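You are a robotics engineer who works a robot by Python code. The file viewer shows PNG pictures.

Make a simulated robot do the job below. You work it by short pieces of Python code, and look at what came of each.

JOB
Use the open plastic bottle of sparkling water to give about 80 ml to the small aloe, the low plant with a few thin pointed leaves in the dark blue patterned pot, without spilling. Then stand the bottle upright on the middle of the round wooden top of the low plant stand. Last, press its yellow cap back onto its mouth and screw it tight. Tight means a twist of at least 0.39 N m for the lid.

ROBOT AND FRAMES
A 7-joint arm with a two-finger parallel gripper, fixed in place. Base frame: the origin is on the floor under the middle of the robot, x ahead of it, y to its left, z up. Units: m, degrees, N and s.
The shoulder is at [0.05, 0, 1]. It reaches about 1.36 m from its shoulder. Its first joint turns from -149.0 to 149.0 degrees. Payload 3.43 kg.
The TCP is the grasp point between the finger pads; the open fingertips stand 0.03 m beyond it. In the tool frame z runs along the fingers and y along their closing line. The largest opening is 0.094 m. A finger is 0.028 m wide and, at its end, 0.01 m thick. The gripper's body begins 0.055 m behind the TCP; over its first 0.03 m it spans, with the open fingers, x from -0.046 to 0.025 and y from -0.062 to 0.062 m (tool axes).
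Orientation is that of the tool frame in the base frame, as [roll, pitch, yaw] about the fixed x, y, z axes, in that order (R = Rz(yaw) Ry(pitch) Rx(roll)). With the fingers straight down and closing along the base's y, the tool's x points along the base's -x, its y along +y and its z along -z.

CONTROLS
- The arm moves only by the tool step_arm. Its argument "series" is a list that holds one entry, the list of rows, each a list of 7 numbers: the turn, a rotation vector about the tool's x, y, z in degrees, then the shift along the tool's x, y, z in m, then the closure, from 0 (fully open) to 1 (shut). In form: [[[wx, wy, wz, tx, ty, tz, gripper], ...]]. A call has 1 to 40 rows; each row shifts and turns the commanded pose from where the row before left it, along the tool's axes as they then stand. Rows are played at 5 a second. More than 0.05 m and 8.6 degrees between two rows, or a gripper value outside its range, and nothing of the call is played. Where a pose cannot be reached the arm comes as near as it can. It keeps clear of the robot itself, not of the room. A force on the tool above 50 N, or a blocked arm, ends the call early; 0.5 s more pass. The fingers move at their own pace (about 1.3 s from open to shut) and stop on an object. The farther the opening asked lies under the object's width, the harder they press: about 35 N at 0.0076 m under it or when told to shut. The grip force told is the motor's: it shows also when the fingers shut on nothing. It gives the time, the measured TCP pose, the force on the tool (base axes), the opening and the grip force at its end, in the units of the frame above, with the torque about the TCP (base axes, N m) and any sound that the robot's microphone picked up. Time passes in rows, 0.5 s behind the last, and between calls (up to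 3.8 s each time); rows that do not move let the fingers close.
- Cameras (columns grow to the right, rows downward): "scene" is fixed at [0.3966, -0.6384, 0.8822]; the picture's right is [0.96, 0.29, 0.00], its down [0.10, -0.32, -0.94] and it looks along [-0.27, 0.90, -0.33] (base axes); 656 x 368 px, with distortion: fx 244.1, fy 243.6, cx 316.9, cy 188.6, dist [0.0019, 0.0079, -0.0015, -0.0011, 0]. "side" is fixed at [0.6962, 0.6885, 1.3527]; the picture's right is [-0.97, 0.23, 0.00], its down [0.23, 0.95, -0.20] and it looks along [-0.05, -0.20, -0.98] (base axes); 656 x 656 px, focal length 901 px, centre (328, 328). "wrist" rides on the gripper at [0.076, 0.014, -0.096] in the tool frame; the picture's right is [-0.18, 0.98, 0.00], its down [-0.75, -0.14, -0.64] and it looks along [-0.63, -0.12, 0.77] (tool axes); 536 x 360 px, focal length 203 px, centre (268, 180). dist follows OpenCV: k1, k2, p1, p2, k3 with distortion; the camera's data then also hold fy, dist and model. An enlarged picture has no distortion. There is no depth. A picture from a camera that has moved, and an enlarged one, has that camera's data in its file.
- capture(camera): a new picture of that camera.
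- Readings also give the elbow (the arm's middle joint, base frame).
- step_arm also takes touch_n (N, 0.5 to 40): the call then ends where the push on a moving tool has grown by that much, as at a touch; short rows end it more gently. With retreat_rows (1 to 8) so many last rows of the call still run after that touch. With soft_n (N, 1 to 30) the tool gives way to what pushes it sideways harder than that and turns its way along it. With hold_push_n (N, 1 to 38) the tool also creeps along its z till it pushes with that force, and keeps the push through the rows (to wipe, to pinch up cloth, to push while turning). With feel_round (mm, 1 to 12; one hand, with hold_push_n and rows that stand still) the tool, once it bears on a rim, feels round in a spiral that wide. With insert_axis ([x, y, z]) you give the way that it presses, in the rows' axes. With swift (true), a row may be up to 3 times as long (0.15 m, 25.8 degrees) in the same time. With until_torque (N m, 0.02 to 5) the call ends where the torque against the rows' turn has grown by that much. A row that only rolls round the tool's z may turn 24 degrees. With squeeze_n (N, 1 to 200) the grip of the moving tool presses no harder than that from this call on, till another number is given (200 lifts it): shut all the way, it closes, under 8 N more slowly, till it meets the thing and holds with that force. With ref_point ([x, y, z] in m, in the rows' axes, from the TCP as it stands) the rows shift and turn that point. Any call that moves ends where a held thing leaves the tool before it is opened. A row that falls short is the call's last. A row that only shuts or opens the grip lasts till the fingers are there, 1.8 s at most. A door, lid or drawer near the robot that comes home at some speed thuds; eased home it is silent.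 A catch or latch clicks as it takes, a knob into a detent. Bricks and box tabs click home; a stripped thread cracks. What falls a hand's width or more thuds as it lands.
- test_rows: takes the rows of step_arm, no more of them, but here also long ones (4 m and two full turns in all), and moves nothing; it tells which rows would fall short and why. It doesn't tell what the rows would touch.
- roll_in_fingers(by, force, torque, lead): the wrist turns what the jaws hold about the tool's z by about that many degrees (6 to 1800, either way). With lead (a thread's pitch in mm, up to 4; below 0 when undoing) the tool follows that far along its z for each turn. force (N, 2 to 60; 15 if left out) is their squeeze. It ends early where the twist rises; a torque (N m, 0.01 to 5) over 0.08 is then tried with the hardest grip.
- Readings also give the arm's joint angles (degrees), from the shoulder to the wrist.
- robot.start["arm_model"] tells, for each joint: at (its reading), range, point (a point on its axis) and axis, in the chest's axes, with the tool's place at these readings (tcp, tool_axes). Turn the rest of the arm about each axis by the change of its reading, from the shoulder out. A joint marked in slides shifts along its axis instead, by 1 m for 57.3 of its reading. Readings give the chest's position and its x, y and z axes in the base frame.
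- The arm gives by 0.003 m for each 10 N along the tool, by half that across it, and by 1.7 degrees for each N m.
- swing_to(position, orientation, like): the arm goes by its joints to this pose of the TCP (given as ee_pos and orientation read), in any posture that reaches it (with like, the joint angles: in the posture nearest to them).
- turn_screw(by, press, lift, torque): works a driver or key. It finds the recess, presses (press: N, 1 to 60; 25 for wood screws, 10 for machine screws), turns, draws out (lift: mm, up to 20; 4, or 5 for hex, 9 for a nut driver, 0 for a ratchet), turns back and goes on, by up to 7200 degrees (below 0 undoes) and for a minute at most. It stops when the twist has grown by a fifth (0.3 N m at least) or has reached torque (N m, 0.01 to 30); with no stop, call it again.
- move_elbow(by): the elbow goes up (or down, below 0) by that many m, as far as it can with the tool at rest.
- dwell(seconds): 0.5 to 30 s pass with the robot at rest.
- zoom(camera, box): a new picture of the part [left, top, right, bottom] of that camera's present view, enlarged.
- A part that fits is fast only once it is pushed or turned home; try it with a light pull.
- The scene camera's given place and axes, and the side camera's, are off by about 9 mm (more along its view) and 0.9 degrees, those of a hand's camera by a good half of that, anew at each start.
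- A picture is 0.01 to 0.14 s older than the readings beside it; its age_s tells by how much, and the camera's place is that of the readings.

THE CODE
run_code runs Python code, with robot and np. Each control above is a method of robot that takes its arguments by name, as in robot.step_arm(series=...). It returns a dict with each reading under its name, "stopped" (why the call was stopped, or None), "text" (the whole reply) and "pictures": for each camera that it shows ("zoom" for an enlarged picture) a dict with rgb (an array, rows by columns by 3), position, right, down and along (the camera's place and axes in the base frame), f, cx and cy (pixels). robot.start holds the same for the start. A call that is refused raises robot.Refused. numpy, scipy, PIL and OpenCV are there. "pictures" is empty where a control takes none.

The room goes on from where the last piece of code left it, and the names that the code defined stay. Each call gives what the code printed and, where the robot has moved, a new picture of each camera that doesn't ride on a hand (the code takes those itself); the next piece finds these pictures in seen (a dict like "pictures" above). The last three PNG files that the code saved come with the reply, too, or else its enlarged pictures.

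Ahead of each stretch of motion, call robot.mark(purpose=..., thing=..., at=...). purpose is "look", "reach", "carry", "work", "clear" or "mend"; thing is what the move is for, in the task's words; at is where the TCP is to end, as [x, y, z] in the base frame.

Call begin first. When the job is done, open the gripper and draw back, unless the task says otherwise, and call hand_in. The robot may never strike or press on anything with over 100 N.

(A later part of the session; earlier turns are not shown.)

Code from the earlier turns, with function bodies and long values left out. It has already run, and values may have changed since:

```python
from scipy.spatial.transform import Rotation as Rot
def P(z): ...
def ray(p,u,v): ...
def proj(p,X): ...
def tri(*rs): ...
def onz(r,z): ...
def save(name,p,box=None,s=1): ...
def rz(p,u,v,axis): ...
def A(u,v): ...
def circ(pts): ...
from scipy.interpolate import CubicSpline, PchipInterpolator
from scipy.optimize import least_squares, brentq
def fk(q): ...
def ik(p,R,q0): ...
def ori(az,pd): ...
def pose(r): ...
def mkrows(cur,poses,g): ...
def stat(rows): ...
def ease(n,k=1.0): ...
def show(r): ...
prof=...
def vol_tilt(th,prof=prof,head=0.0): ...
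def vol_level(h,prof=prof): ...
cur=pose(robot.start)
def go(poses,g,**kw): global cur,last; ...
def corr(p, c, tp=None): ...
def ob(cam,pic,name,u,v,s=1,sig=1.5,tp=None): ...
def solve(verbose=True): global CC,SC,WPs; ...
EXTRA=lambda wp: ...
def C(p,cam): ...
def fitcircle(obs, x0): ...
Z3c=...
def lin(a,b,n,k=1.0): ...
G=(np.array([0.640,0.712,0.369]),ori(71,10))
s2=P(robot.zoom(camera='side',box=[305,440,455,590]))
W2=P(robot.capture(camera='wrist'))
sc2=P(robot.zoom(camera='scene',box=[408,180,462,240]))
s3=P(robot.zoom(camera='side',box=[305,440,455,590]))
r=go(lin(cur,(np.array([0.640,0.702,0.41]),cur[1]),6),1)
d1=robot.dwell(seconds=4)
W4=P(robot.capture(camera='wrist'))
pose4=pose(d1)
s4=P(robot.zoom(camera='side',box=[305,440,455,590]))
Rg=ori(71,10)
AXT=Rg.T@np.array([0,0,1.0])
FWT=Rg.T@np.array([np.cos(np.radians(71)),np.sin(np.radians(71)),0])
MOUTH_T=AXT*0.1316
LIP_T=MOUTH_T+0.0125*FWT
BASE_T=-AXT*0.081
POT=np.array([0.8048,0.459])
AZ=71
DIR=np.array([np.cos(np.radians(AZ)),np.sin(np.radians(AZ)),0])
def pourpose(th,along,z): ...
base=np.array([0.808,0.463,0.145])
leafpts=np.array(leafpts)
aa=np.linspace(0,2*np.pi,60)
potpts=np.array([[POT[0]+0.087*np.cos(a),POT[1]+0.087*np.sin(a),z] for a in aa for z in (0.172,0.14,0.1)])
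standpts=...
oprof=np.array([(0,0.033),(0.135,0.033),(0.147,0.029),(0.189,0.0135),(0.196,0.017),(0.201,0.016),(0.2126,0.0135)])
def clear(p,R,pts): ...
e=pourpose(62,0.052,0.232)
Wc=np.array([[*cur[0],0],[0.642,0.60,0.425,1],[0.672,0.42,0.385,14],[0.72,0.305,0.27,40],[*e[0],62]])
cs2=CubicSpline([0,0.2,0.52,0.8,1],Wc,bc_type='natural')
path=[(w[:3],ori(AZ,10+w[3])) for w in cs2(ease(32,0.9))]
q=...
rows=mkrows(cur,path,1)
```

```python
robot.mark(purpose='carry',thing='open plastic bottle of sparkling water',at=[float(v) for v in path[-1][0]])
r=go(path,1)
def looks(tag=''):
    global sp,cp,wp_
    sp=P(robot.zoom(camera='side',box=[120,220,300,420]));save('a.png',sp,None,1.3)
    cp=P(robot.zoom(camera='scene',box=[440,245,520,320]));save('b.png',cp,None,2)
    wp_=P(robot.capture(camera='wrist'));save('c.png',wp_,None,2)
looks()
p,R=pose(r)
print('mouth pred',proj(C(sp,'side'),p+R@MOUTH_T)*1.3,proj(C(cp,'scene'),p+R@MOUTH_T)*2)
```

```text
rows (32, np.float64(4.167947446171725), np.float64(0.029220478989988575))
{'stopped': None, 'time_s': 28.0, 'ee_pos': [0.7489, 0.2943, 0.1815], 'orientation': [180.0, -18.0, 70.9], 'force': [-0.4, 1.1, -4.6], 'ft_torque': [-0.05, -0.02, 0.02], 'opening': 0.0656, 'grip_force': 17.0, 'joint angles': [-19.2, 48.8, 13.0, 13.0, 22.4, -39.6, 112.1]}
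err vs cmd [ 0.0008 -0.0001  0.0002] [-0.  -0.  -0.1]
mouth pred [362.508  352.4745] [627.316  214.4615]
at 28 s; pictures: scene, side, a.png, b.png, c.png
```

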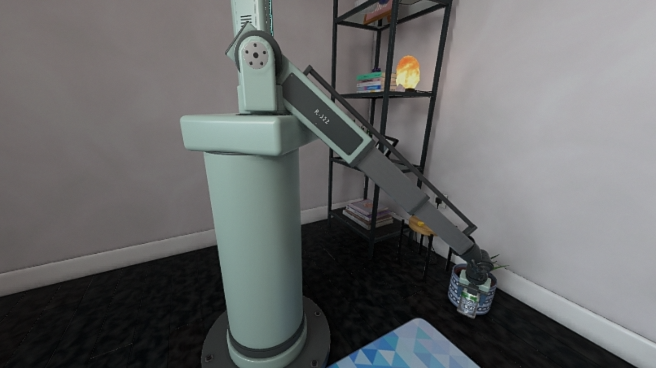

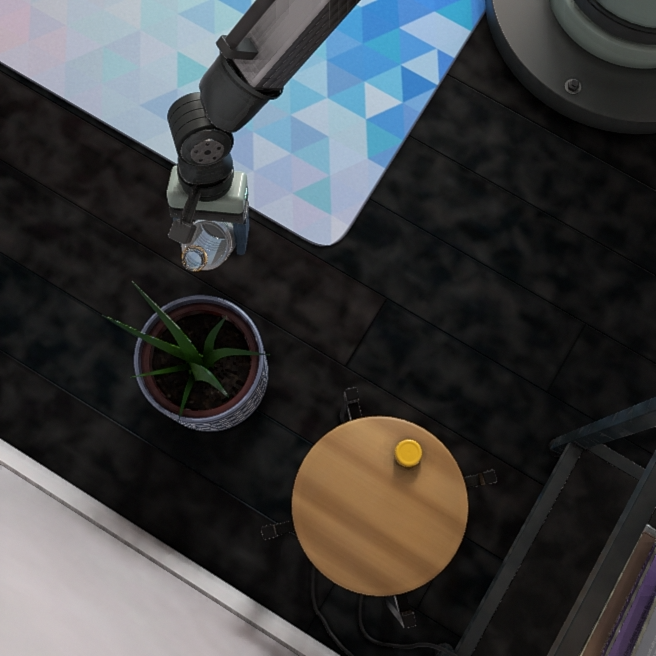

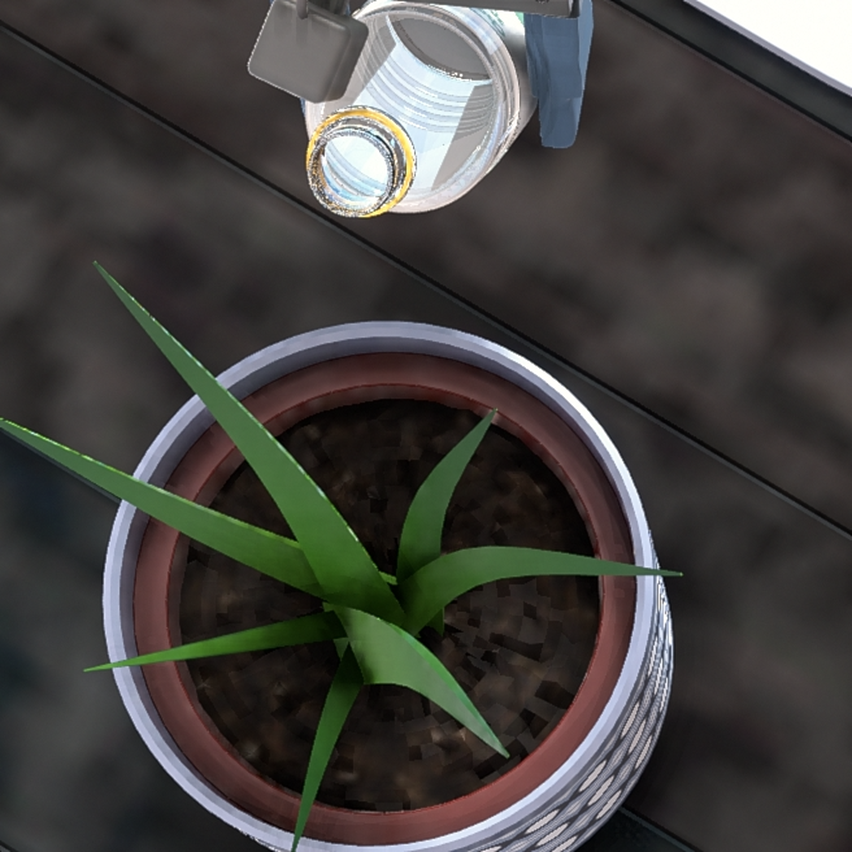

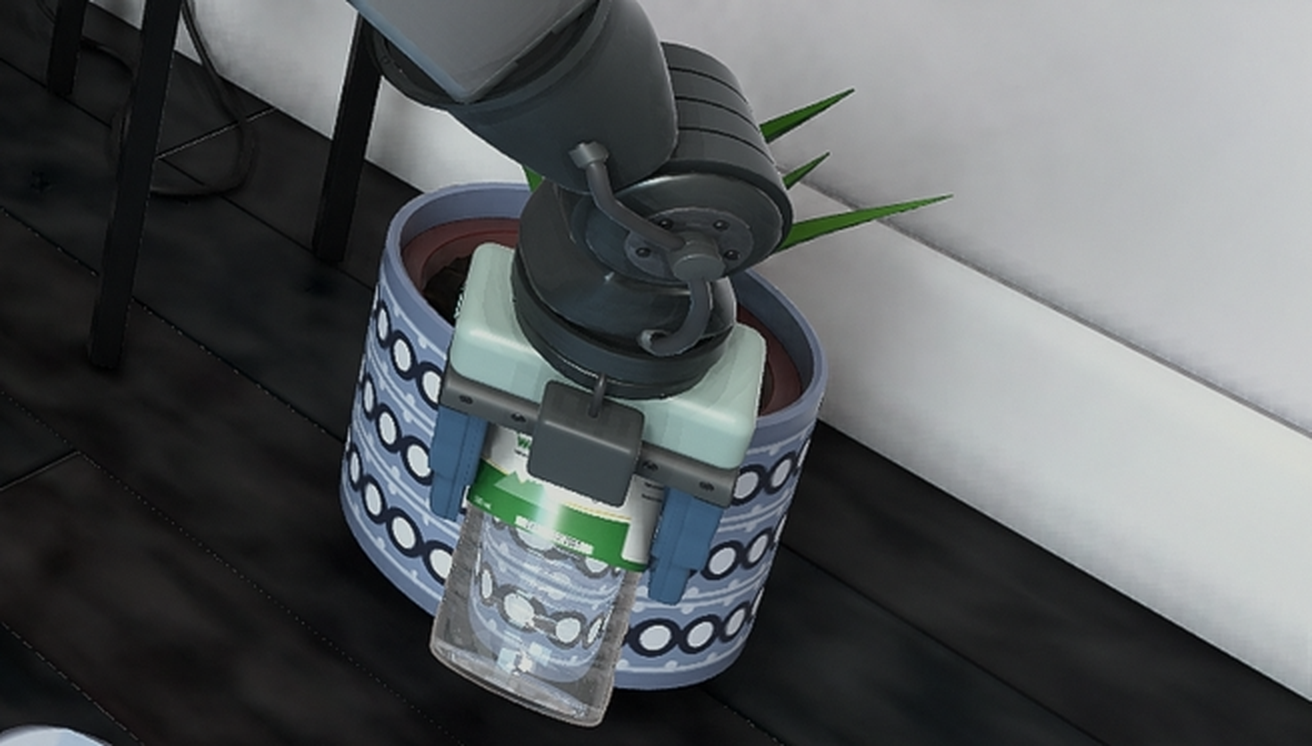

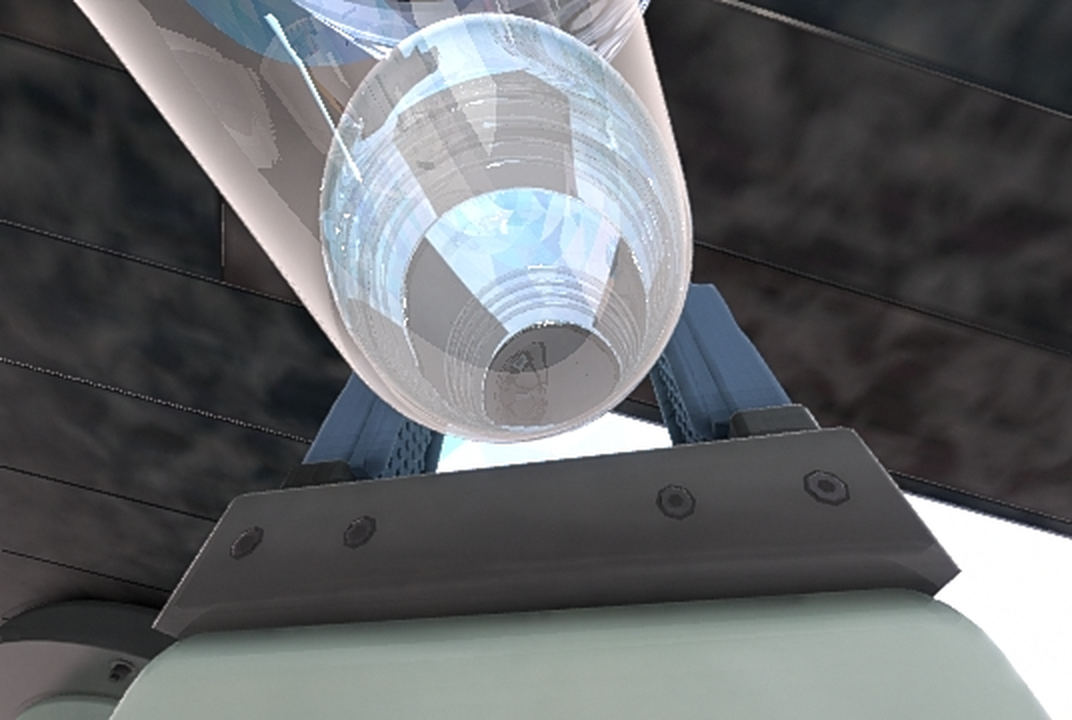

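```python
pose5=pose(last)
s5=P(robot.zoom(camera='side',box=[155,170,265,280]));save('a.png',s5,None,1.5)
c5=P(robot.zoom(camera='scene',box=[452,275,492,322]));save('b.png',c5,None,2)
p,R=pose5
sc_=C(sp,'side');cc_=C(cp,'scene')
o,d=ray(sc_,354/1.3,170/1.3)
# intersect rays with the hand's mid plane / sphere
for z in np.arange(0.27,0.32,0.005):
    X=onz((o,d),z);l=R.T@(X-p);print(round(z,3),l,np.linalg.norm(l).round(4),np.degrees(np.arctan2(-l[2],l[0])).round(1))
print('base')
o,d=ray(cc_,520/2,675/2)
for z in np.arange(0.09,0.125,0.005):
    X=onz((o,d),z);l=R.T@(X-p);print(round(z,3),l,np.linalg.norm(l).round(4),np.degrees(np.arctan2(l[2],-l[0])).round(1))
def com_tilt(th,V):
    zz=np.linspace(0.002,0.214,213);xx=np.linspace(-0.033,0.033,133);Z,X=np.meshgrid(zz,xx,indexing='ij')
    r=np.interp(Z,prof[:,0],prof[:,1])*0.98;w=2*np.sqrt(np.maximum(r*r-X*X,0))*(zz[1]-zz[0])*(xx[1]-xx[0])*1e6
    t=np.radians(th);h=(Z*np.cos(t)-X*np.sin(t)).ravel();i=np.argsort(h);c=np.cumsum(w.ravel()[i]);k=i[c<V]
    ww=w.ravel()[k];return (ww@Z.ravel()[k])/ww.sum(),(ww@X.ravel()[k])/ww.sum()
for th,V in [(0,410),(30,410),(60,410),(76,410),(81,330)]: print(th,V,com_tilt(th,V))
```

```text
0.27 [ 0.0924  0.0047 -0.063 ] 0.1119 34.3
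0.275 [ 0.0952  0.0038 -0.0674] 0.1167 35.3
0.28 [ 0.098   0.0029 -0.0717] 0.1215 36.2
0.285 [ 0.1008  0.0021 -0.0761] 0.1263 37.0
0.29 [ 0.1036  0.0012 -0.0804] 0.1312 37.8
0.295 [ 0.1064  0.0004 -0.0848] 0.1361 38.5
0.3 [ 0.1092 -0.0005 -0.0891] 0.141 39.2
0.305 [ 0.1121 -0.0013 -0.0934] 0.1459 39.8
0.31 [ 0.1149 -0.0022 -0.0978] 0.1509 40.4
0.315 [ 0.1177 -0.0031 -0.1021] 0.1558 41.0
base
0.09 [-0.0304 -0.0014  0.0863] 0.0915 70.6
0.095 [-0.0348 -0.0016  0.0796] 0.0869 66.4
0.1 [-0.0391 -0.0019  0.073 ] 0.0828 61.8
0.105 [-0.0435 -0.0021  0.0663] 0.0793 56.7
0.11 [-0.0479 -0.0023  0.0596] 0.0765 51.3
0.115 [-0.0522 -0.0026  0.053 ] 0.0744 45.4
0.12 [-0.0566 -0.0028  0.0463] 0.0731 39.3
0.125 [-0.0609 -0.003   0.0396] 0.0727 33.0
0 410 (np.float64(0.07069284180961569), np.float64(-3.2439831212768244e-05))
30 410 (np.float64(0.07091985193721406), np.float64(0.0008175639327390402))
60 410 (np.float64(0.07214317315998146), np.float64(0.0019278782252835445))
76 410 (np.float64(0.07540074267007801), np.float64(0.003111938413690215))
81 330 (np.float64(0.07324255209910913), np.float64(0.007281387905590239))
at 28 s; pictures: a.png, b.png
```

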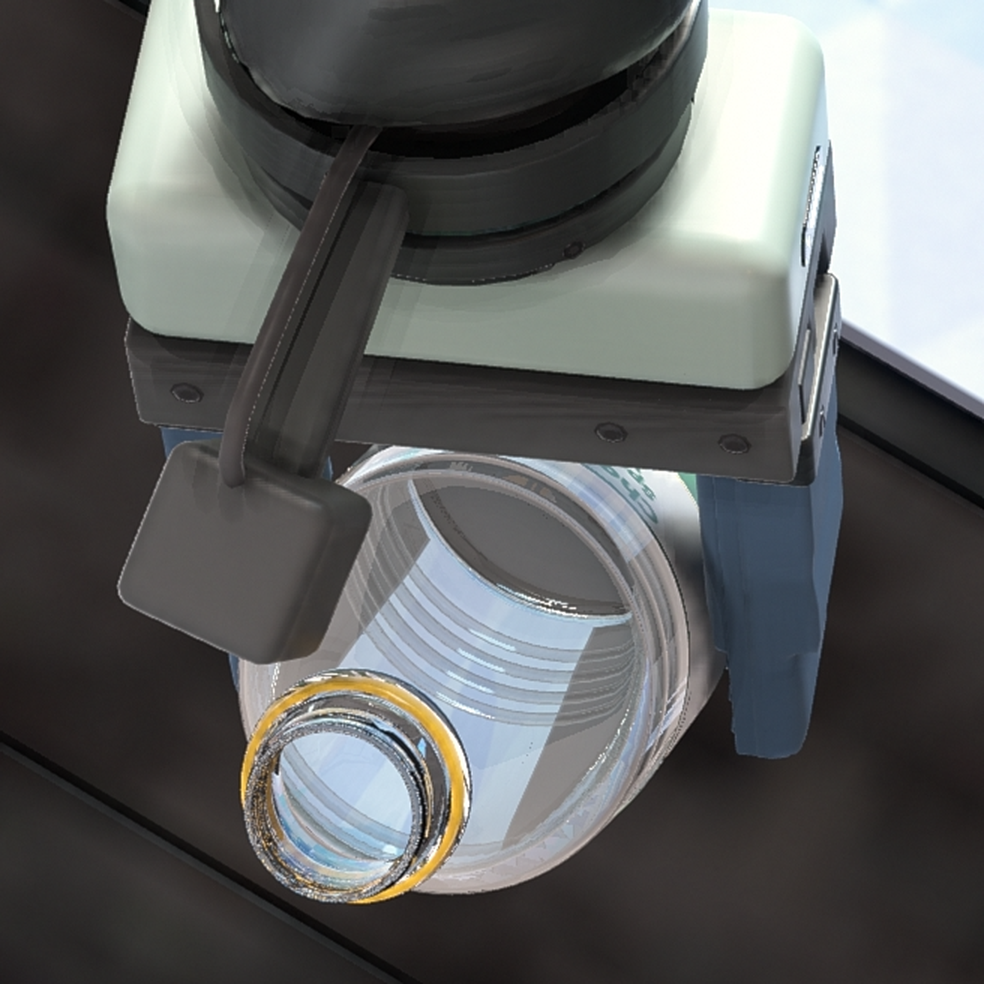

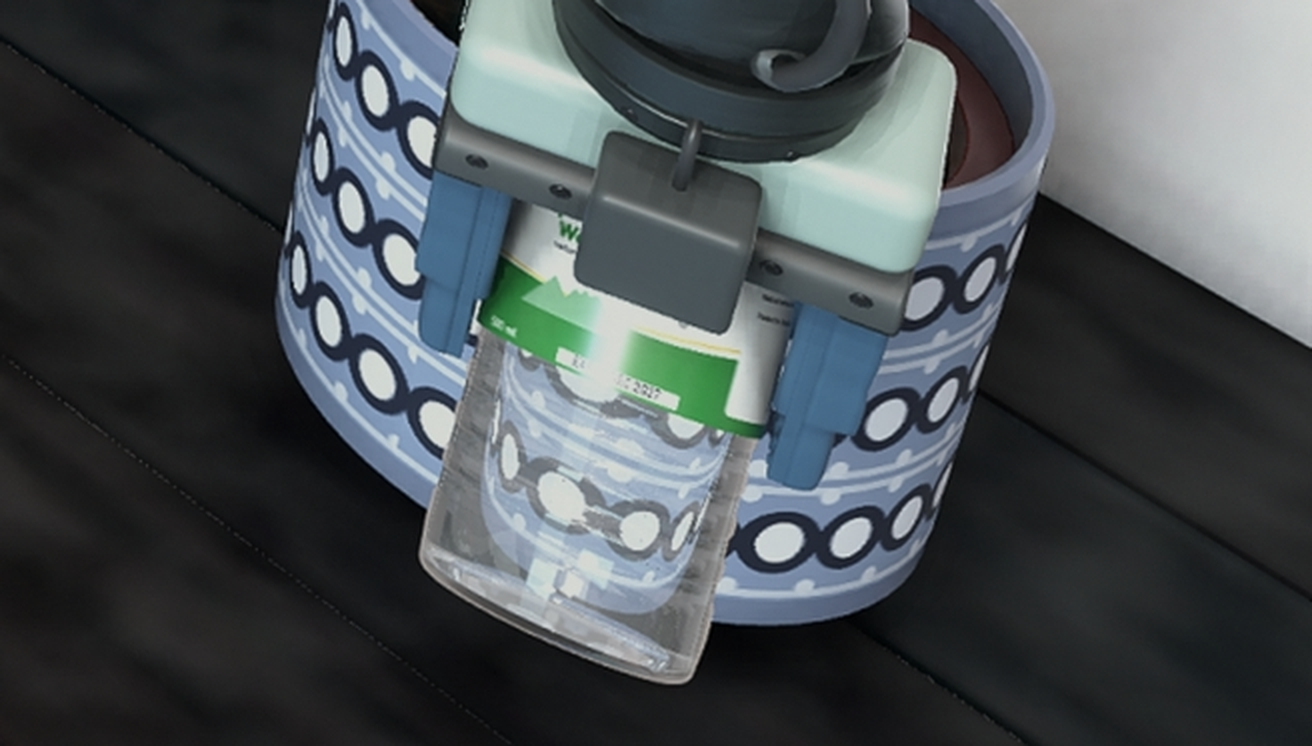

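```python
H=0.2126
sprof=np.array([(0,0.028),(0.004,0.031),(0.010,0.0322),(0.125,0.0325),(0.139,0.0312),(0.147,0.0287),(0.168,0.0202),(0.188,0.013),(0.195,0.0128),(H,0.0128)])
def sil(o,d,b,a):
    t=np.linspace(0.005,1.6,6400) if np.linalg.norm(o-b)>0.4 else np.linspace(0.005,0.35,1400)
    X=o+np.outer(t,d)-b;s=X@a;rad=np.linalg.norm(X-np.outer(s,a),axis=1)
    v=rad-np.interp(s,*sprof.T)+np.maximum(0,np.maximum(-s,s-H))*3
    return v.min()
def raydist(o,d,X):
    e=X-o;e=e-d*(e@d);return e
def fitb(tp,sils,pts,x0):
    p,R=tp
    def un(x):
        al=np.radians(x[0]);a=np.array([np.cos(al),np.radians(x[4]),-np.sin(al)]);a/=np.linalg.norm(a);n=np.array([np.sin(al),0,np.cos(al)])
        b=-a*x[1]+n*x[2]+np.array([0,x[3],0]);return p+R@b,R@a
    def f(x):
        b,a=un(x);r=[]
        for pic,uv in sils: r.append(sil(*ray(pic,*uv),b,a))
        for pic,uv,s in pts: r+=list(raydist(*ray(pic,*uv),b+a*s))
        r+=[x[4]*0.0005]
        return np.array(r)*1000
    s=least_squares(f,x0,x_scale=[1,.002,.002,.002,1],diff_step=None);return s.x,s.fun.round(1)
w5=C(wp_,'wrist');s5c=C(s5,'side');c5c=C(c5,'scene')
sils=[(w5,np.array(q)/2) for q in [(75,0),(200,158),(300,292),(360,385),(420,430),(500,443),(600,415),(670,340),(692,250),(680,150),(645,10)]]
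sils+=[(s5c,np.array(q)/1.5) for q in [(239,680),(450,892),(600,830),(690,730)]]
pts=[(s5c,(337/1.5,806/1.5),H),(s5c,(355/1.5,786/1.5),H-0.0135),(c5c,(558/2,618/2),0.003)]
print('now',fitb(pose5,sils,pts,[38,0.081,0.001,0.0005,0.1]))
w4=C(W4,'wrist');s4c=C(s4,'side')
sils=[(w4,np.array(q)/2) for q in [(287,0),(305,110),(325,195),(380,305),(440,400),(655,150),(622,10),(652,300)]]
print('before',fitb(pose4,sils,[(s4c,(342,311),H-0.0135),(s4c,(318,314),0.125)],[10,0.081,0.001,0.0005,0.1]))
```

```text
now (array([41.5957,  0.0836,  0.01  , -0.0005,  1.6821]), array([-1. , -1.3, -1.6,  0. ,  1. ,  0.7,  0.7,  1.2,  0.4,  0.6,  1.2,
       -2.5,  0.3,  0.2,  1.5,  1.4,  0.1,  0.1,  0.9, -0.4,  0.2, -0.4,
       -0.8, -1.1,  0.8]))
before (array([11.4489,  0.0835,  0.0042,  0.0006,  0.0457]), array([-0.5, -0.1, -0.4, -0.8,  0.1, -0.5,  0.8, -0.9,  0.7, -0.2, -0.1,
        0.7,  0.8, -0. ,  0. ]))
at 28 s; pictures: none, as the robot has not moved
```

```python
AL=np.radians(40.5)
AXT=np.array([np.cos(AL),0,-np.sin(AL)]);FWT=np.array([np.sin(AL),0,np.cos(AL)])
BASE_T=-AXT*0.0825+FWT*0.009;MOUTH_T=BASE_T+AXT*H
def R3(az,th,psi):
    # bottle tilted th toward azimuth az; hand heading az-psi
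    t=np.array([-np.sin(np.radians(az)),np.cos(np.radians(az)),0])
    return Rot.from_rotvec(t*np.radians(th)).as_matrix()@ori(az-psi,np.degrees(AL))
def pp(az,th,psi,along,z,lat=0):
    R=R3(az,th,psi);d=np.array([np.cos(np.radians(az)),np.sin(np.radians(az)),0]);l=np.array([-d[1],d[0],0])
    low=d*np.cos(np.radians(th))-np.array([0,0,1])*np.sin(np.radians(th))
    mouth=np.r_[POT,z]-along*d+lat*l-0.0125*low
    return mouth-R@MOUTH_T,R
# leaves from their outlines in the top view
def leafcurve(uvs,tip):
    uv=np.array(uvs,float);s=np.r_[0,np.cumsum(np.linalg.norm(np.diff(uv,axis=0),axis=1))];s/=s[-1];out=[]
    for u in np.linspace(0,1,25):
        q=[np.interp(u,s,uv[:,0]),np.interp(u,s,uv[:,1])]
        for e in (0.6,1.0): out.append(onz(ray(Z3c,*q),0.145+(tip[2]-0.145)*u**e))
    return out
leafpts=np.array(leafcurve([(385,330),(392,270),(410,228),(446,185)],WPs['l1'])+leafcurve([(360,340),(310,270),(240,185),(139,70)],WPs['l6'])
 +leafcurve([(320,315),(180,252),(40,181)],WPs['l7'])+leafcurve([(390,345),(420,308),(480,300),(591,311)],WPs['l5'])+leafcurve([(345,360),(395,390),(457,451)],WPs['l4'])
 +leafcurve([(320,352),(131,384)],WPs['l3'])+leafcurve([(335,375),(289,538)],WPs['l2']))
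def clear(p,R,pts,split=False):
    a=R@AXT;b=p+R@BASE_T;d=pts-b;s=d@a;rad=np.linalg.norm(d-np.outer(s,a),axis=1)
    ss=np.linspace(0,0.2126,50);rr=np.interp(ss,*oprof.T)
    db=np.sqrt((s[:,None]-ss)**2+np.maximum(rad[:,None]-rr,0)**2).min()
    l=(pts-p)@R
    def box(lo,hi): return np.linalg.norm(np.maximum(np.maximum(np.array(lo)-l,l-np.array(hi)),0),axis=1).min()
    def caps(A_,B_,r):
        A_,B_=np.array(A_),np.array(B_);u=np.clip((pts-A_)@(B_-A_)/((B_-A_)@(B_-A_)),0,1);return np.linalg.norm(pts-A_-np.outer(u,B_-A_),axis=1).min()-r
    wr=p-0.2*R[:,2];sh=np.array([0.05,0,1.0])
    ds=[db,box([-.025,-.052,-.11],[.025,.052,-.055]),box([-.046,-.02,-.095],[0,.02,-.055]),box([-.014,-.05,-.055],[.014,.05,.03]),
        caps(p+R@[.083,.015,-.104],p+R@[.088,.016,-.11],0.021),caps(p+R@[.03,.005,-.125],p+R@[.085,.016,-.11],0.012),caps(p-0.11*R[:,2],wr,0.036),caps(wr,wr+(sh-wr)*0.4,0.056)]
    return np.round(ds,3) if split else round(float(min(ds)),3)
q0=np.array(last['joint angles'])
for psi in (0,30,45,60,75,90):
  for az in (60,71,82,92):
    for z in (0.21,0.24):
        p,R=pp(az,80,psi,0.05,z);q=ik(p,R,np.array([-25,48,13,13,50,-80,130]) if psi>20 else q0)
        print(psi,az,z,q.round(0),'leaf',clear(p,R,leafpts),np.argmin(clear(p,R,leafpts,True)),'pot',clear(p,R,potpts),'stand',clear(p,R,standpts))
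```

```text
0 60 0.21 [-29.  53.  15.  15. -16. -80. 155.] leaf 0.014 4 pot 0.022 stand 0.189
0 60 0.24 [-29.  54.  14.  14. -16. -81. 155.] leaf 0.015 4 pot 0.047 stand 0.194
0 71 0.21 [-28.  53.  15.  15. -21. -77. 146.] leaf 0.006 4 pot 0.022 stand 0.201
0 71 0.24 [-28.  54.  15.  15. -21. -78. 145.] leaf 0.005 4 pot 0.047 stand 0.214
0 82 0.21 [-27.  53.  15.  15. -26. -74. 137.] leaf -0.003 4 pot 0.021 stand 0.213
0 82 0.24 [-27.  55.  15.  15. -25. -75. 136.] leaf -0.004 4 pot 0.047 stand 0.224
0 92 0.21 [-27.  54.  16.  16. -29. -70. 129.] leaf -0.012 4 pot 0.022 stand 0.222
0 92 0.24 [-27.  55.  15.  15. -29. -71. 128.] leaf -0.013 4 pot 0.047 stand 0.227
30 60 0.21 [-34.  51.  15.  15. -36. -76. 185.] leaf 0.007 4 pot 0.022 stand 0.113
30 60 0.24 [-34.  52.  14.  14. -36. -77. 184.] leaf 0.018 0 pot 0.047 stand 0.128
30 71 0.21 [-32.  50.  14.  14. -42. -69. 177.] leaf 0.016 4 pot 0.022 stand 0.132
30 71 0.24 [-32.  52.  14.  14. -42. -70. 176.] leaf 0.023 4 pot 0.047 stand 0.146
30 82 0.21 [-31.  50.  14.  14. -47. -63. 169.] leaf 0.012 4 pot 0.021 stand 0.152
30 82 0.24 [-31.  52.  14.  14. -46. -63. 168.] leaf 0.015 4 pot 0.047 stand 0.164
30 92 0.21 [-29.  50.  15.  15. -51. -56. 162.] leaf 0.006 4 pot 0.022 stand 0.169
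30 92 0.24 [-29.  52.  14.  14. -50. -57. 161.] leaf 0.007 4 pot 0.047 stand 0.181
45 60 0.21 [-36.  49.  15.  15. -47. -78. 199.] leaf -0.002 4 pot 0.022 stand 0.075
45 60 0.24 [-36.  50.  14.  14. -47. -79. 198.] leaf 0.009 4 pot 0.047 stand 0.09
45 71 0.21 [-34.  49.  15.  15. -53. -70. 193.] leaf 0.007 4 pot 0.022 stand 0.099
45 71 0.24 [-34.  50.  14.  14. -53. -71. 192.] leaf 0.017 4 pot 0.047 stand 0.111
45 82 0.21 [-33.  48.  14.  14. -60. -62. 188.] leaf 0.016 4 pot 0.021 stand 0.124
45 82 0.24 [-33.  50.  14.  14. -59. -63. 187.] leaf 0.02 0 pot 0.047 stand 0.134
45 92 0.21 [-31.  48.  14.  14. -65. -54. 183.] leaf 0.014 4 pot 0.022 stand 0.146
45 92 0.24 [-31.  50.  14.  14. -64. -55. 182.] leaf 0.01 0 pot 0.047 stand 0.155
60 60 0.21 [-38.  48.  15.  15. -56. -83. 213.] leaf -0.011 4 pot 0.022 stand 0.044
60 60 0.24 [-38.  49.  15.  15. -56. -84. 212.] leaf 0.0 4 pot 0.047 stand 0.053
60 71 0.21 [-36.  47.  15.  15. -64. -75. 209.] leaf -0.001 4 pot 0.022 stand 0.072
60 71 0.24 [-36.  48.  14.  14. -64. -75. 208.] leaf 0.008 4 pot 0.047 stand 0.08
60 82 0.21 [-34.  46.  15.  15. -72. -66. 205.] leaf 0.009 4 pot 0.021 stand 0.102
60 82 0.24 [-34.  48.  14.  14. -71. -66. 204.] leaf 0.016 4 pot 0.047 stand 0.108
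60 92 0.21 [-32.  46.  15.  15. -79. -57. 203.] leaf 0.016 0 pot 0.022 stand 0.128
60 92 0.24 [-32.  47.  14.  14. -78. -58. 202.] leaf 0.01 0 pot 0.047 stand 0.133
75 60 0.21 [-39.  46.  16.  16. -64. -91. 225.] leaf -0.013 4 pot 0.022 stand 0.029
75 60 0.24 [-39.  47.  15.  15. -64. -91. 224.] leaf -0.009 4 pot 0.047 stand 0.027
75 71 0.21 [-38.  45.  16.  16. -73. -82. 222.] leaf -0.006 4 pot 0.022 stand 0.06
75 71 0.24 [-38.  46.  15.  15. -73. -82. 221.] leaf -0.002 4 pot 0.047 stand 0.058
75 82 0.21 [-35.  45.  15.  15. -82. -73. 221.] leaf 0.003 4 pot 0.021 stand 0.091
75 82 0.24 [-35.  46.  15.  15. -82. -73. 220.] leaf 0.008 4 pot 0.047 stand 0.09
75 92 0.21 [-33.  44.  15.  15. -91. -64. 221.] leaf 0.011 4 pot 0.022 stand 0.119
75 92 0.24 [-33.  45.  15.  15.  90.  64.  39.] leaf 0.01 0 pot 0.047 stand 0.118
90 60 0.21 [-40.  45.  17.  17. -71. -99. 236.] leaf -0.008 4 pot 0.022 stand 0.038
90 60 0.24 [ -40.   46.   16.   16.  -71. -100.  235.] leaf -0.018 4 pot 0.033 stand 0.024
90 71 0.21 [-38.  44.  17.  17. -80. -90. 234.] leaf -0.007 4 pot 0.022 stand 0.065
90 71 0.24 [-38.  45.  16.  16. -80. -91. 233.] leaf -0.01 4 pot 0.033 stand 0.053
90 82 0.21 [-36.  43.  16.  16. -90. -81. 234.] leaf -0.0 4 pot 0.021 stand 0.094
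90 82 0.24 [-36.  44.  16.  16. -90. -81. 233.] leaf 0.001 4 pot 0.033 stand 0.085
90 92 0.21 [-34.  43.  16.  16.  81.  73.  55.] leaf 0.007 4 pot 0.022 stand 0.121
90 92 0.24 [-34.  44.  15.  15.  81.  73.  54.] leaf 0.01 0 pot 0.033 stand 0.113
at 28 s; pictures: none, as the robot has not moved
```

```python
res=[]
for psi in (10,15,20,25):
  for az in (64,68,72,76):
    for lat in (-0.005,0,0.005):
      for z in (0.215,0.225):
        cl=[];ok=True
        for th,dz in ((70,0.008),(76,0),(83,0)):
            p,R=pp(az,th,psi,0.048,z+dz,lat);cl.append(min(clear(p,R,leafpts),clear(p,R,potpts)))
        q=ik(p,R,np.array([-30,50,14,14,-35,-70,165]))
        res.append((min(cl),psi,az,lat,z,round(q[6]),cl))
res.sort(reverse=True)
for x in [x for x in res if x[5]<167][:10]: print(x)
```

```text
(0.016, 20, 72, 0.005, 0.225, 165, [0.023, 0.019, 0.016])
(0.016, 15, 64, 0.005, 0.225, 166, [0.017, 0.017, 0.016])
(0.015, 15, 68, 0.005, 0.225, 163, [0.02, 0.019, 0.015])
(0.015, 15, 64, 0.005, 0.215, 166, [0.018, 0.017, 0.015])
(0.015, 10, 64, 0.005, 0.225, 161, [0.017, 0.017, 0.015])
(0.014, 20, 72, 0.005, 0.215, 165, [0.021, 0.018, 0.014])
(0.014, 15, 68, 0.005, 0.215, 163, [0.02, 0.018, 0.014])
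(0.014, 15, 64, 0, 0.225, 166, [0.021, 0.018, 0.014])
(0.014, 10, 64, 0.005, 0.215, 161, [0.018, 0.018, 0.014])
(0.013, 20, 76, 0.005, 0.225, 162, [0.02, 0.016, 0.013])
at 28 s; pictures: none, as the robot has not moved
```

```python
p,R=cur;th0=72-40.5
low=DIR*np.cos(np.radians(th0))-np.array([0,0,1])*np.sin(np.radians(th0));lip=p+R@MOUTH_T+0.0125*low
LAT=np.array([-DIR[1],DIR[0],0])
par=np.array([71,th0,0,-(lip-np.r_[POT,0])@DIR,lip[2],(lip-np.r_[POT,0])@LAT]);print(par,pp(*par)[0]-p)
def ppath(a,b,n,k=1.0): return [pp(*(a+(b-a)*u)) for u in ease(n,k)]
par1=np.array([71,60,20,0.056,0.25,0.005])
path=ppath(par,par1,16)
q=np.array(last['joint angles'])
for p,R in path[1::2]:
    q=ik(p,R,q);print(p,q.round(0),clear(p,R,leafpts),clear(p,R,potpts))
robot.mark(purpose='mend',thing='open plastic bottle of sparkling water',at=[float(v) for v in path[-1][0]])
r=go([cur]+path,1,squeeze_n=30);par=par1
def looks():
    global sp,cp,wp_
    sp=P(robot.zoom(camera='side',box=[130,250,270,390]));save('a.png',sp,None,1.4)
    cp=P(robot.zoom(camera='scene',box=[440,245,520,320]));save('b.png',cp,None,1.6)
    wp_=P(robot.capture(camera='wrist'));save('c.png',wp_,None,2)
    p,R=pose(last)
    print('mouth pred',proj(C(sp,'side'),p+R@MOUTH_T)*1.4,'base pred',proj(C(cp,'scene'),p+R@BASE_T)*1.6)
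looks()
```

```text
[71.     31.5     0.      0.0878  0.2809  0.    ] [0. 0. 0.]
[0.7476 0.2938 0.1818] [-20.  49.  13.  13.  20. -39. 115.] 0.059 0.037
[0.7461 0.2925 0.1834] [-20.  49.  13.  13.  14. -39. 122.] 0.056 0.037
[0.7442 0.291  0.1862] [-22.  49.  13.  13.   5. -40. 131.] 0.052 0.037
[0.7424 0.2902 0.19  ] [-23.  50.  13.  13.  -4. -42. 142.] 0.046 0.036
[0.7408 0.2901 0.1944] [-25.  50.  13.  13. -13. -45. 151.] 0.041 0.035
[0.7397 0.2909 0.1986] [-27.  50.  13.  13. -19. -48. 159.] 0.036 0.035
[0.739  0.2918 0.2018] [-28.  51.  13.  13. -23. -51. 163.] 0.032 0.034
[0.7388 0.2922 0.2031] [-28.  51.  13.  13. -25. -52. 164.] 0.031 0.034
rows (17, np.float64(3.2470326871585664), np.float64(0.002352688378377223))
{'stopped': None, 'time_s': 32.2, 'ee_pos': [0.7389, 0.2922, 0.2032], 'orientation': [162.6, 8.5, 58.2], 'force': [-0.2, 0.2, -4.0], 'ft_torque': [0.0, 0.01, -0.01], 'opening': 0.0648, 'grip_force': 25.1, 'joint angles': [-28.0, 50.6, 13.1, 13.1, -24.8, -51.6, 164.3]}
err vs cmd [ 0.0001 -0.      0.0001] [0.0397 0.0082 0.1757]
mouth pred [449.6381 303.949 ] base pred [416.1012 525.3726]
at 32 s; pictures: scene, side, a.png, b.png, c.png
```

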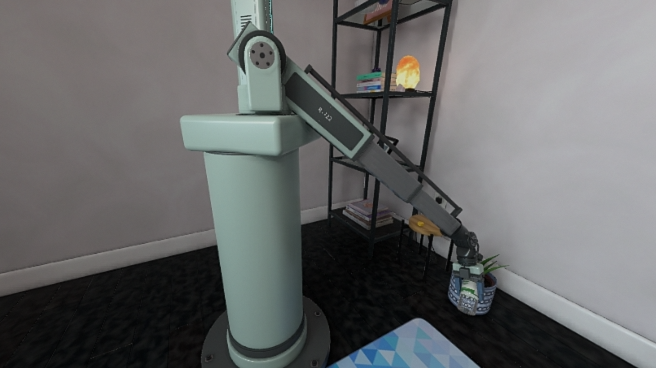

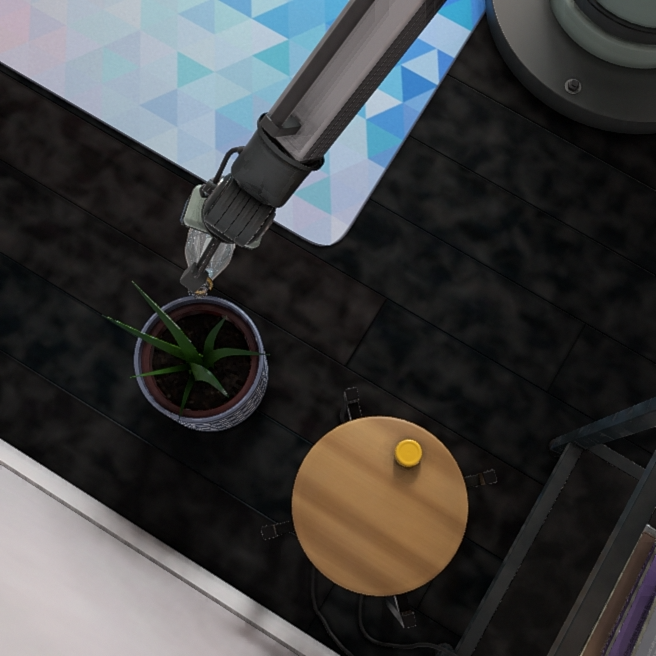

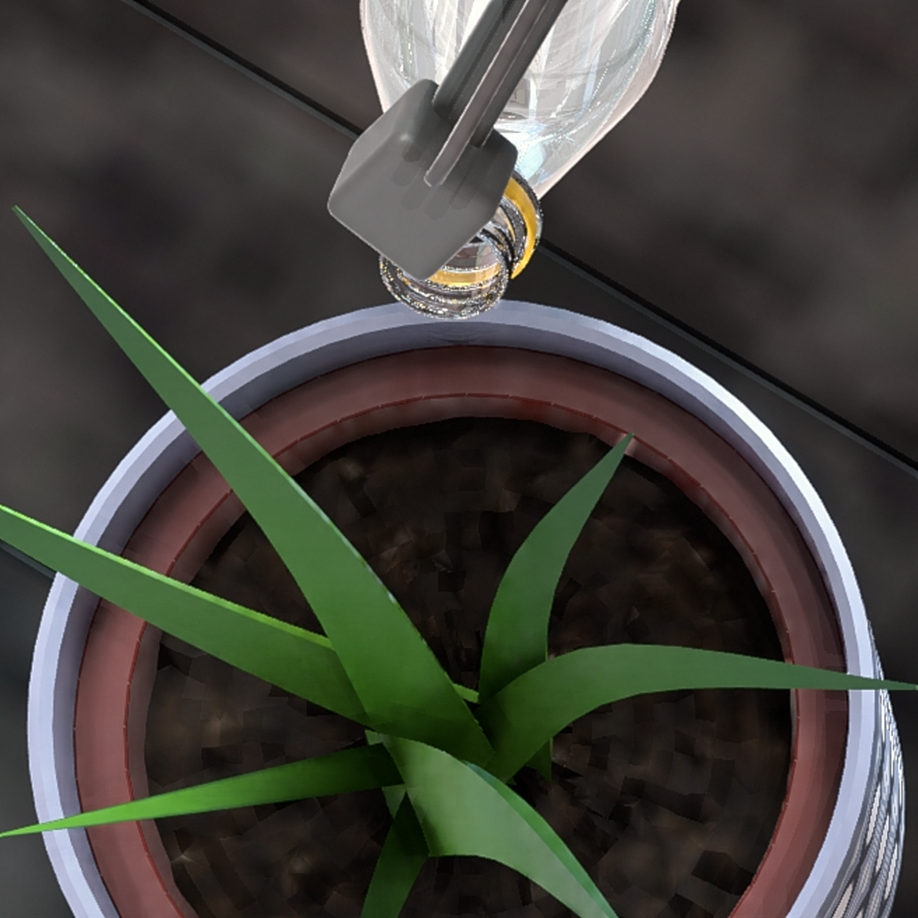

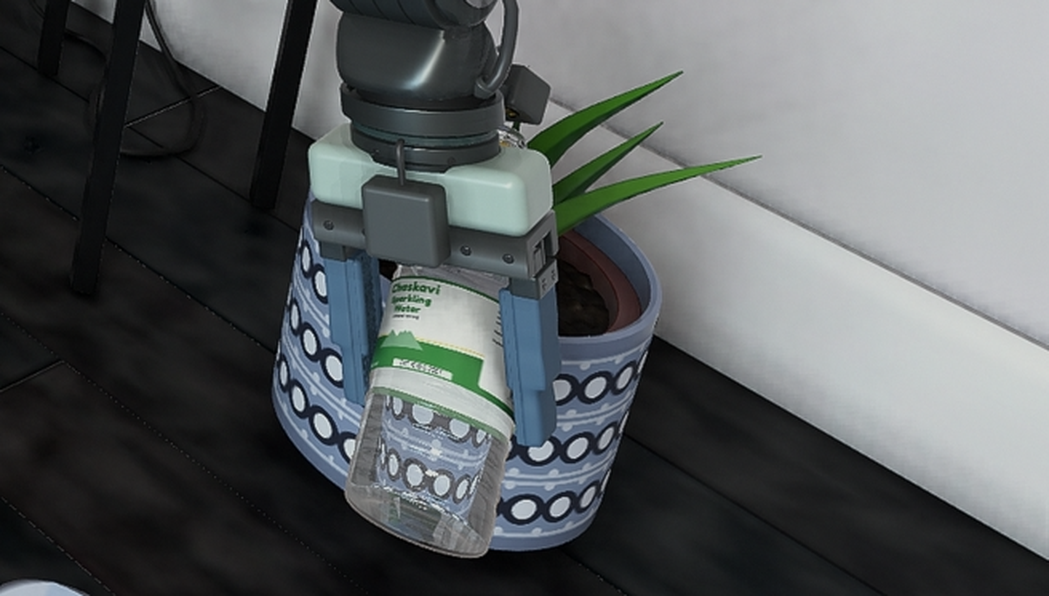

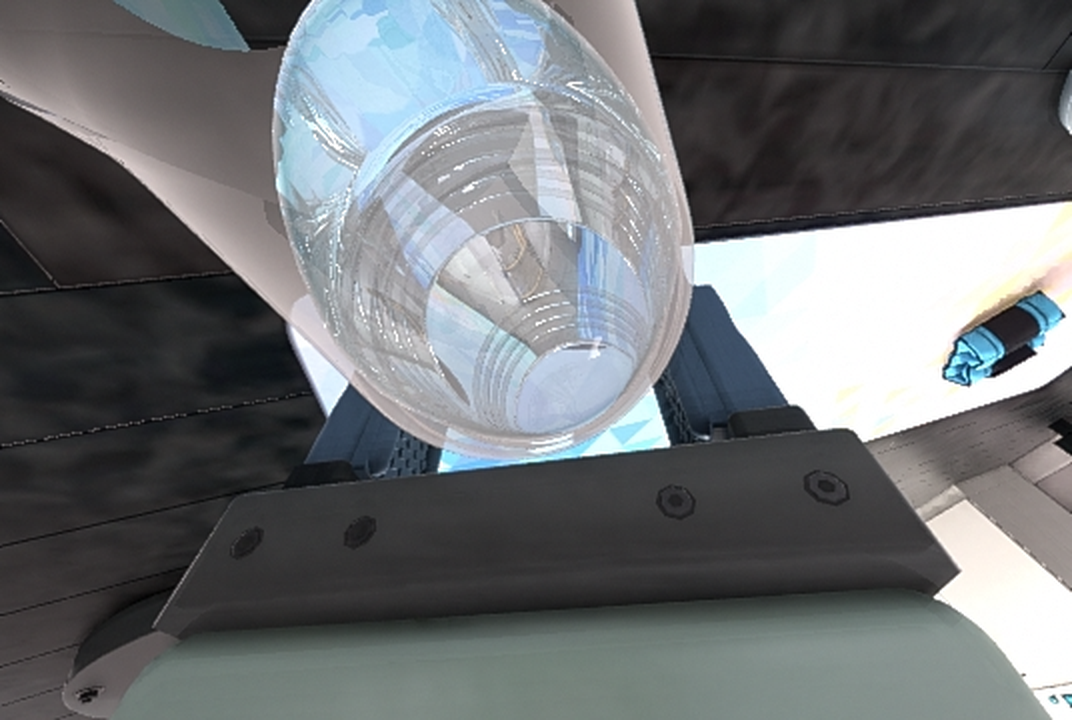

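```python
d2=robot.dwell(seconds=4);print(d2['text'])
pose6=pose(d2)
w6=P(robot.capture(camera='wrist'))
print('wrist picture change',np.abs(w6['rgb'].astype(float)-wp_['rgb']).mean())
s6=P(robot.zoom(camera='side',box=[170,235,240,305]));save('a.png',s6,None,1.4)
c6=P(robot.zoom(camera='scene',box=[448,278,488,320]));save('b.png',c6,None,2)
save('c.png',w6,None,2)
w6c=C(w6,'wrist');spc=C(sp,'side');cpc=C(cp,'scene')
sils=[(w6c,np.array(q)/2) for q in [(125,165),(230,272),(350,385),(430,443),(520,456),(620,418),(675,345),(694,255),(678,160),(640,20)]]
sils+=[(spc,np.array(q)/1.4) for q in [(361,20),(378,95),(672,30),(640,95),(560,175)]]
pts=[(spc,(443/1.4,270/1.4),H),(cpc,(416/1.6,520/1.6),0.003)]
print('now',fitb(pose6,sils,pts,[42,0.083,0.01,0.0005,0.1]))
```

```text
time_s: 36.2
ee_pos: [0.7388, 0.2921, 0.2031]
orientation: [162.6, 8.5, 58.2]
force: [0.4, 0.0, -3.4]
mean force: [0.06, -0.05, -4.03]
ft_torque: [-0.02, 0.0, -0.02]
opening: 0.0648
grip_force: 25.4
joint angles: [-28.0, 50.6, 13.1, 13.1, -24.8, -51.6, 164.3]
elbow: [0.6332, 0.3117, 0.4521]
chest position: [0.0004, 0.0004, 0.9989]
chest axes: [[1.0, 0.0, -0.0001], [0.0, 1.0, 0.0], [0.0001, 0.0, 1.0]]
wrist picture change 9.229196033720287
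now (array([42.7596,  0.084 ,  0.0085,  0.0004,  1.216 ]), array([ 0.3,  0.5, -0.7, -0.6, -0.5, -0.6, -0.8, -0.7,  0. ,  0.7, -1.2,
       -0.5, -0.6, -0.5, -0.7,  0. ,  0.8, -0.2, -0.4, -1.1, -1.4,  0.6]))
at 36 s; pictures: scene, side, a.png, b.png, c.png
```

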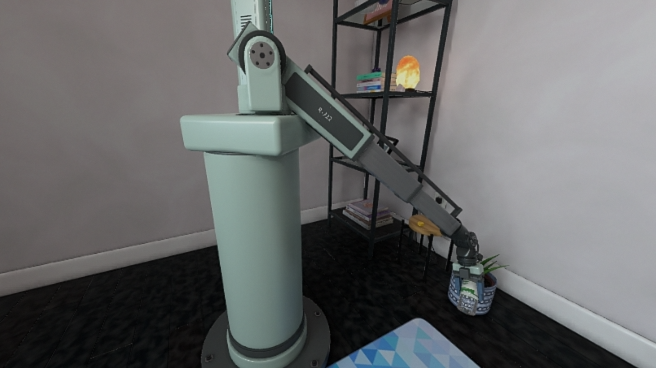

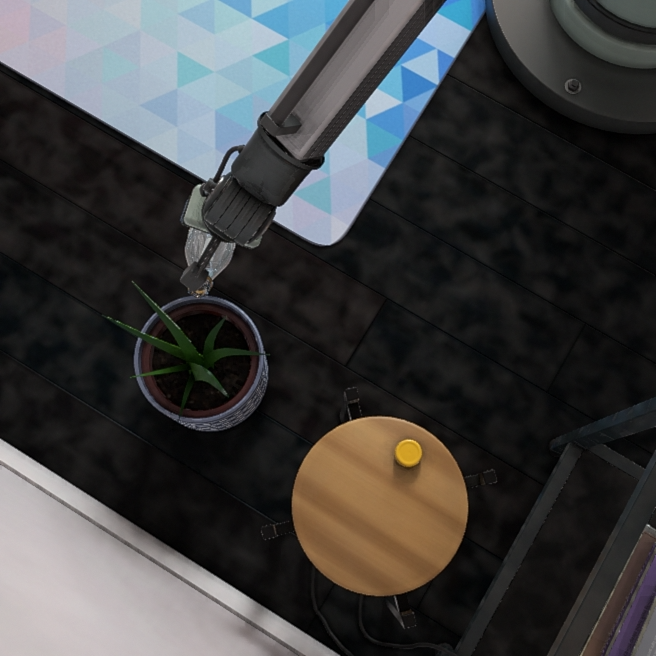

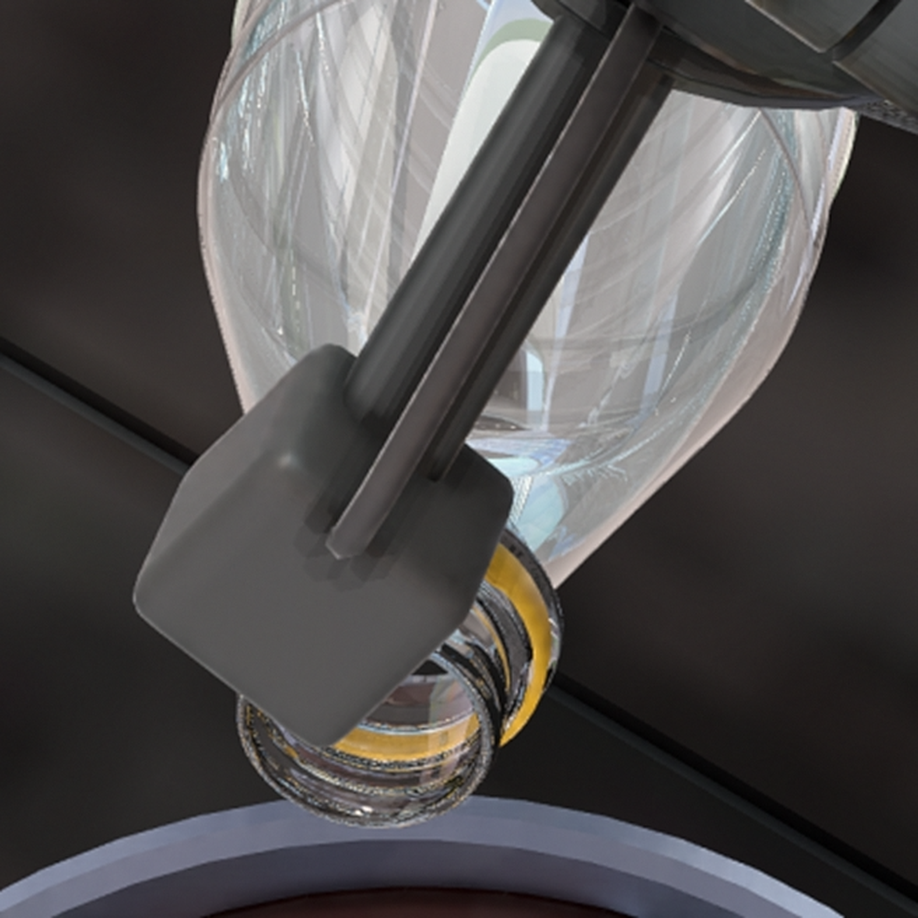

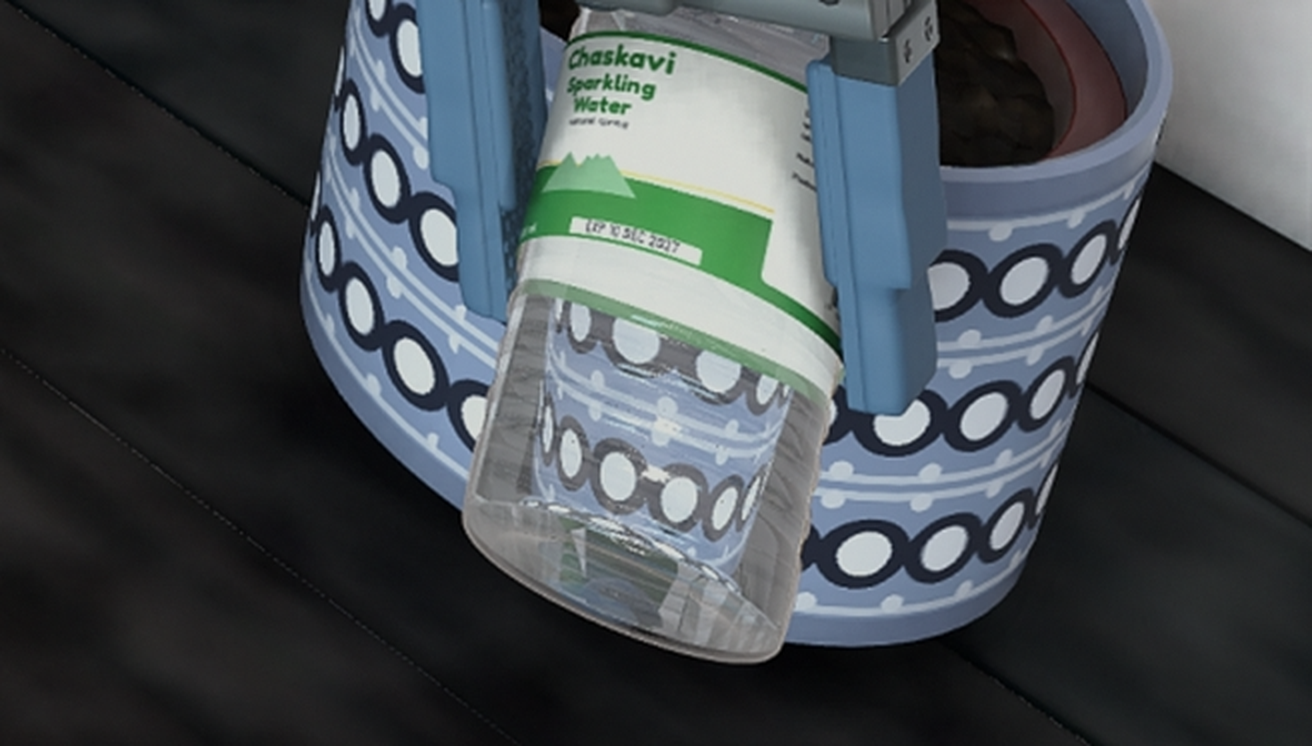

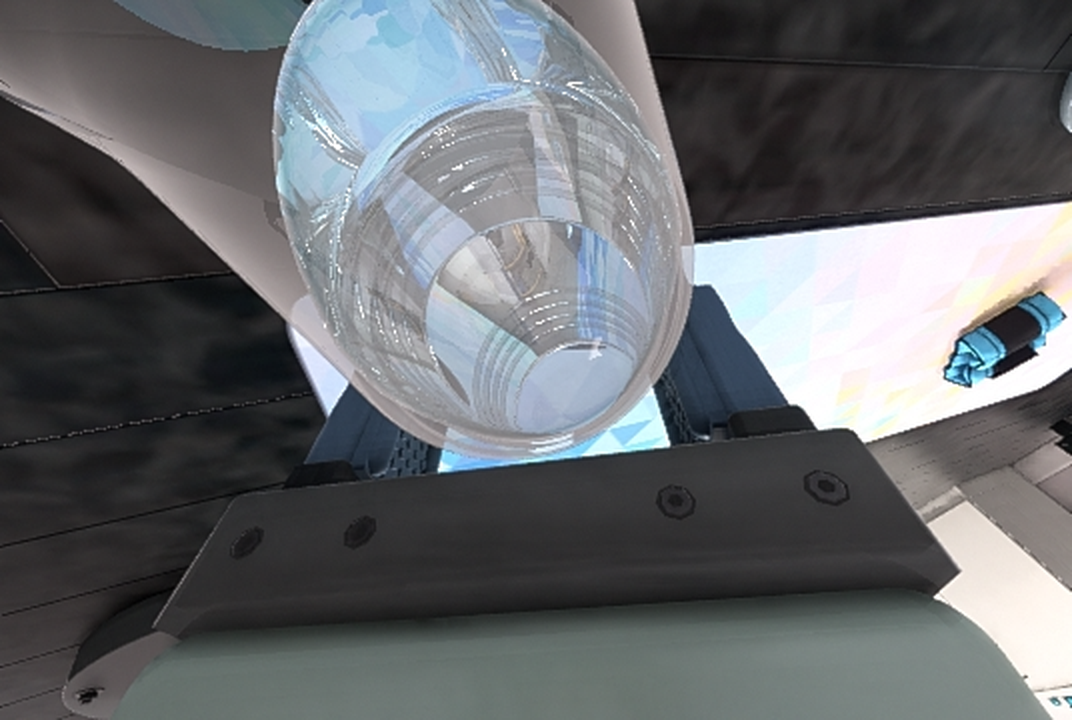

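```python
AL=np.radians(42.8)
AXT=np.array([np.cos(AL),0,-np.sin(AL)]);FWT=np.array([np.sin(AL),0,np.cos(AL)])
BASE_T=-AXT*0.0837+FWT*0.0085+np.array([0,0.0005,0]);MOUTH_T=BASE_T+AXT*H+np.array([0,0.002,0])
def getpar(p,R):
    def f(x):
        p2,R2=pp(*x);return np.r_[(p2-p)*10,Rot.from_matrix(R2.T@R).as_rotvec()]
    return least_squares(f,par,x_scale=[1,1,1,.01,.01,.01]).x
par=getpar(*cur);print(par)
par1=np.array([72,73,20,0.047,0.224,0.007])
path=ppath(par,par1,13)
q=np.array(last['joint angles'])
for p,R in path[2::3]+[pp(72,82,20,0.047,0.222,0.007)]:
    q=ik(p,R,q);print(p,q.round(0),clear(p,R,leafpts),clear(p,R,potpts))
robot.mark(purpose='work',thing='pour about 80 ml from the bottle to the small aloe',at=[float(v) for v in pp(72,81,20,0.047,0.222,0.007)[0]])
r=go(path,1);par=par1
d=robot.dwell(seconds=2.5);print(d['mean force'],d['time_s']);WT=[(par[1],d['time_s'],d['mean force'][2])]
looks()
```

```text
[71.929  57.842  20.4797  0.0594  0.2551  0.0057]
[0.7387 0.2922 0.2032] [-28.  51.  13.  13. -26. -54. 165.] 0.031 0.035
[0.7385 0.2926 0.2037] [-29.  51.  14.  14. -28. -58. 166.] 0.027 0.032
[0.7385 0.2939 0.2044] [-30.  51.  14.  14. -31. -63. 166.] 0.023 0.027
[0.7387 0.2953 0.205 ] [-31.  51.  14.  14. -32. -66. 166.] 0.019 0.024
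[0.7383 0.2941 0.2235] [-32.  52.  15.  15. -36. -75. 166.] 0.015 0.032
rows (13, np.float64(1.746554682764667), np.float64(0.0005890234936028786))
{'stopped': None, 'time_s': 38.8, 'ee_pos': [0.7397, 0.2958, 0.2063], 'orientation': [159.1, 23.1, 57.6], 'force': [-0.5, 0.0, -4.0], 'ft_torque': [0.02, 0.02, 0.0], 'opening': 0.0648, 'grip_force': 25.7, 'joint angles': [-30.7, 51.3, 14.2, 14.2, -32.0, -65.9, 165.9]}
err vs cmd [0.0009 0.0004 0.0012] [ 0.1787 -0.1498  0.2726]
[0.06, -0.13, -3.99] 41.4
mouth pred [461.988  393.6137] base pred [426.3    503.3444]
at 41 s; pictures: scene, side, a.png, b.png, c.png
```

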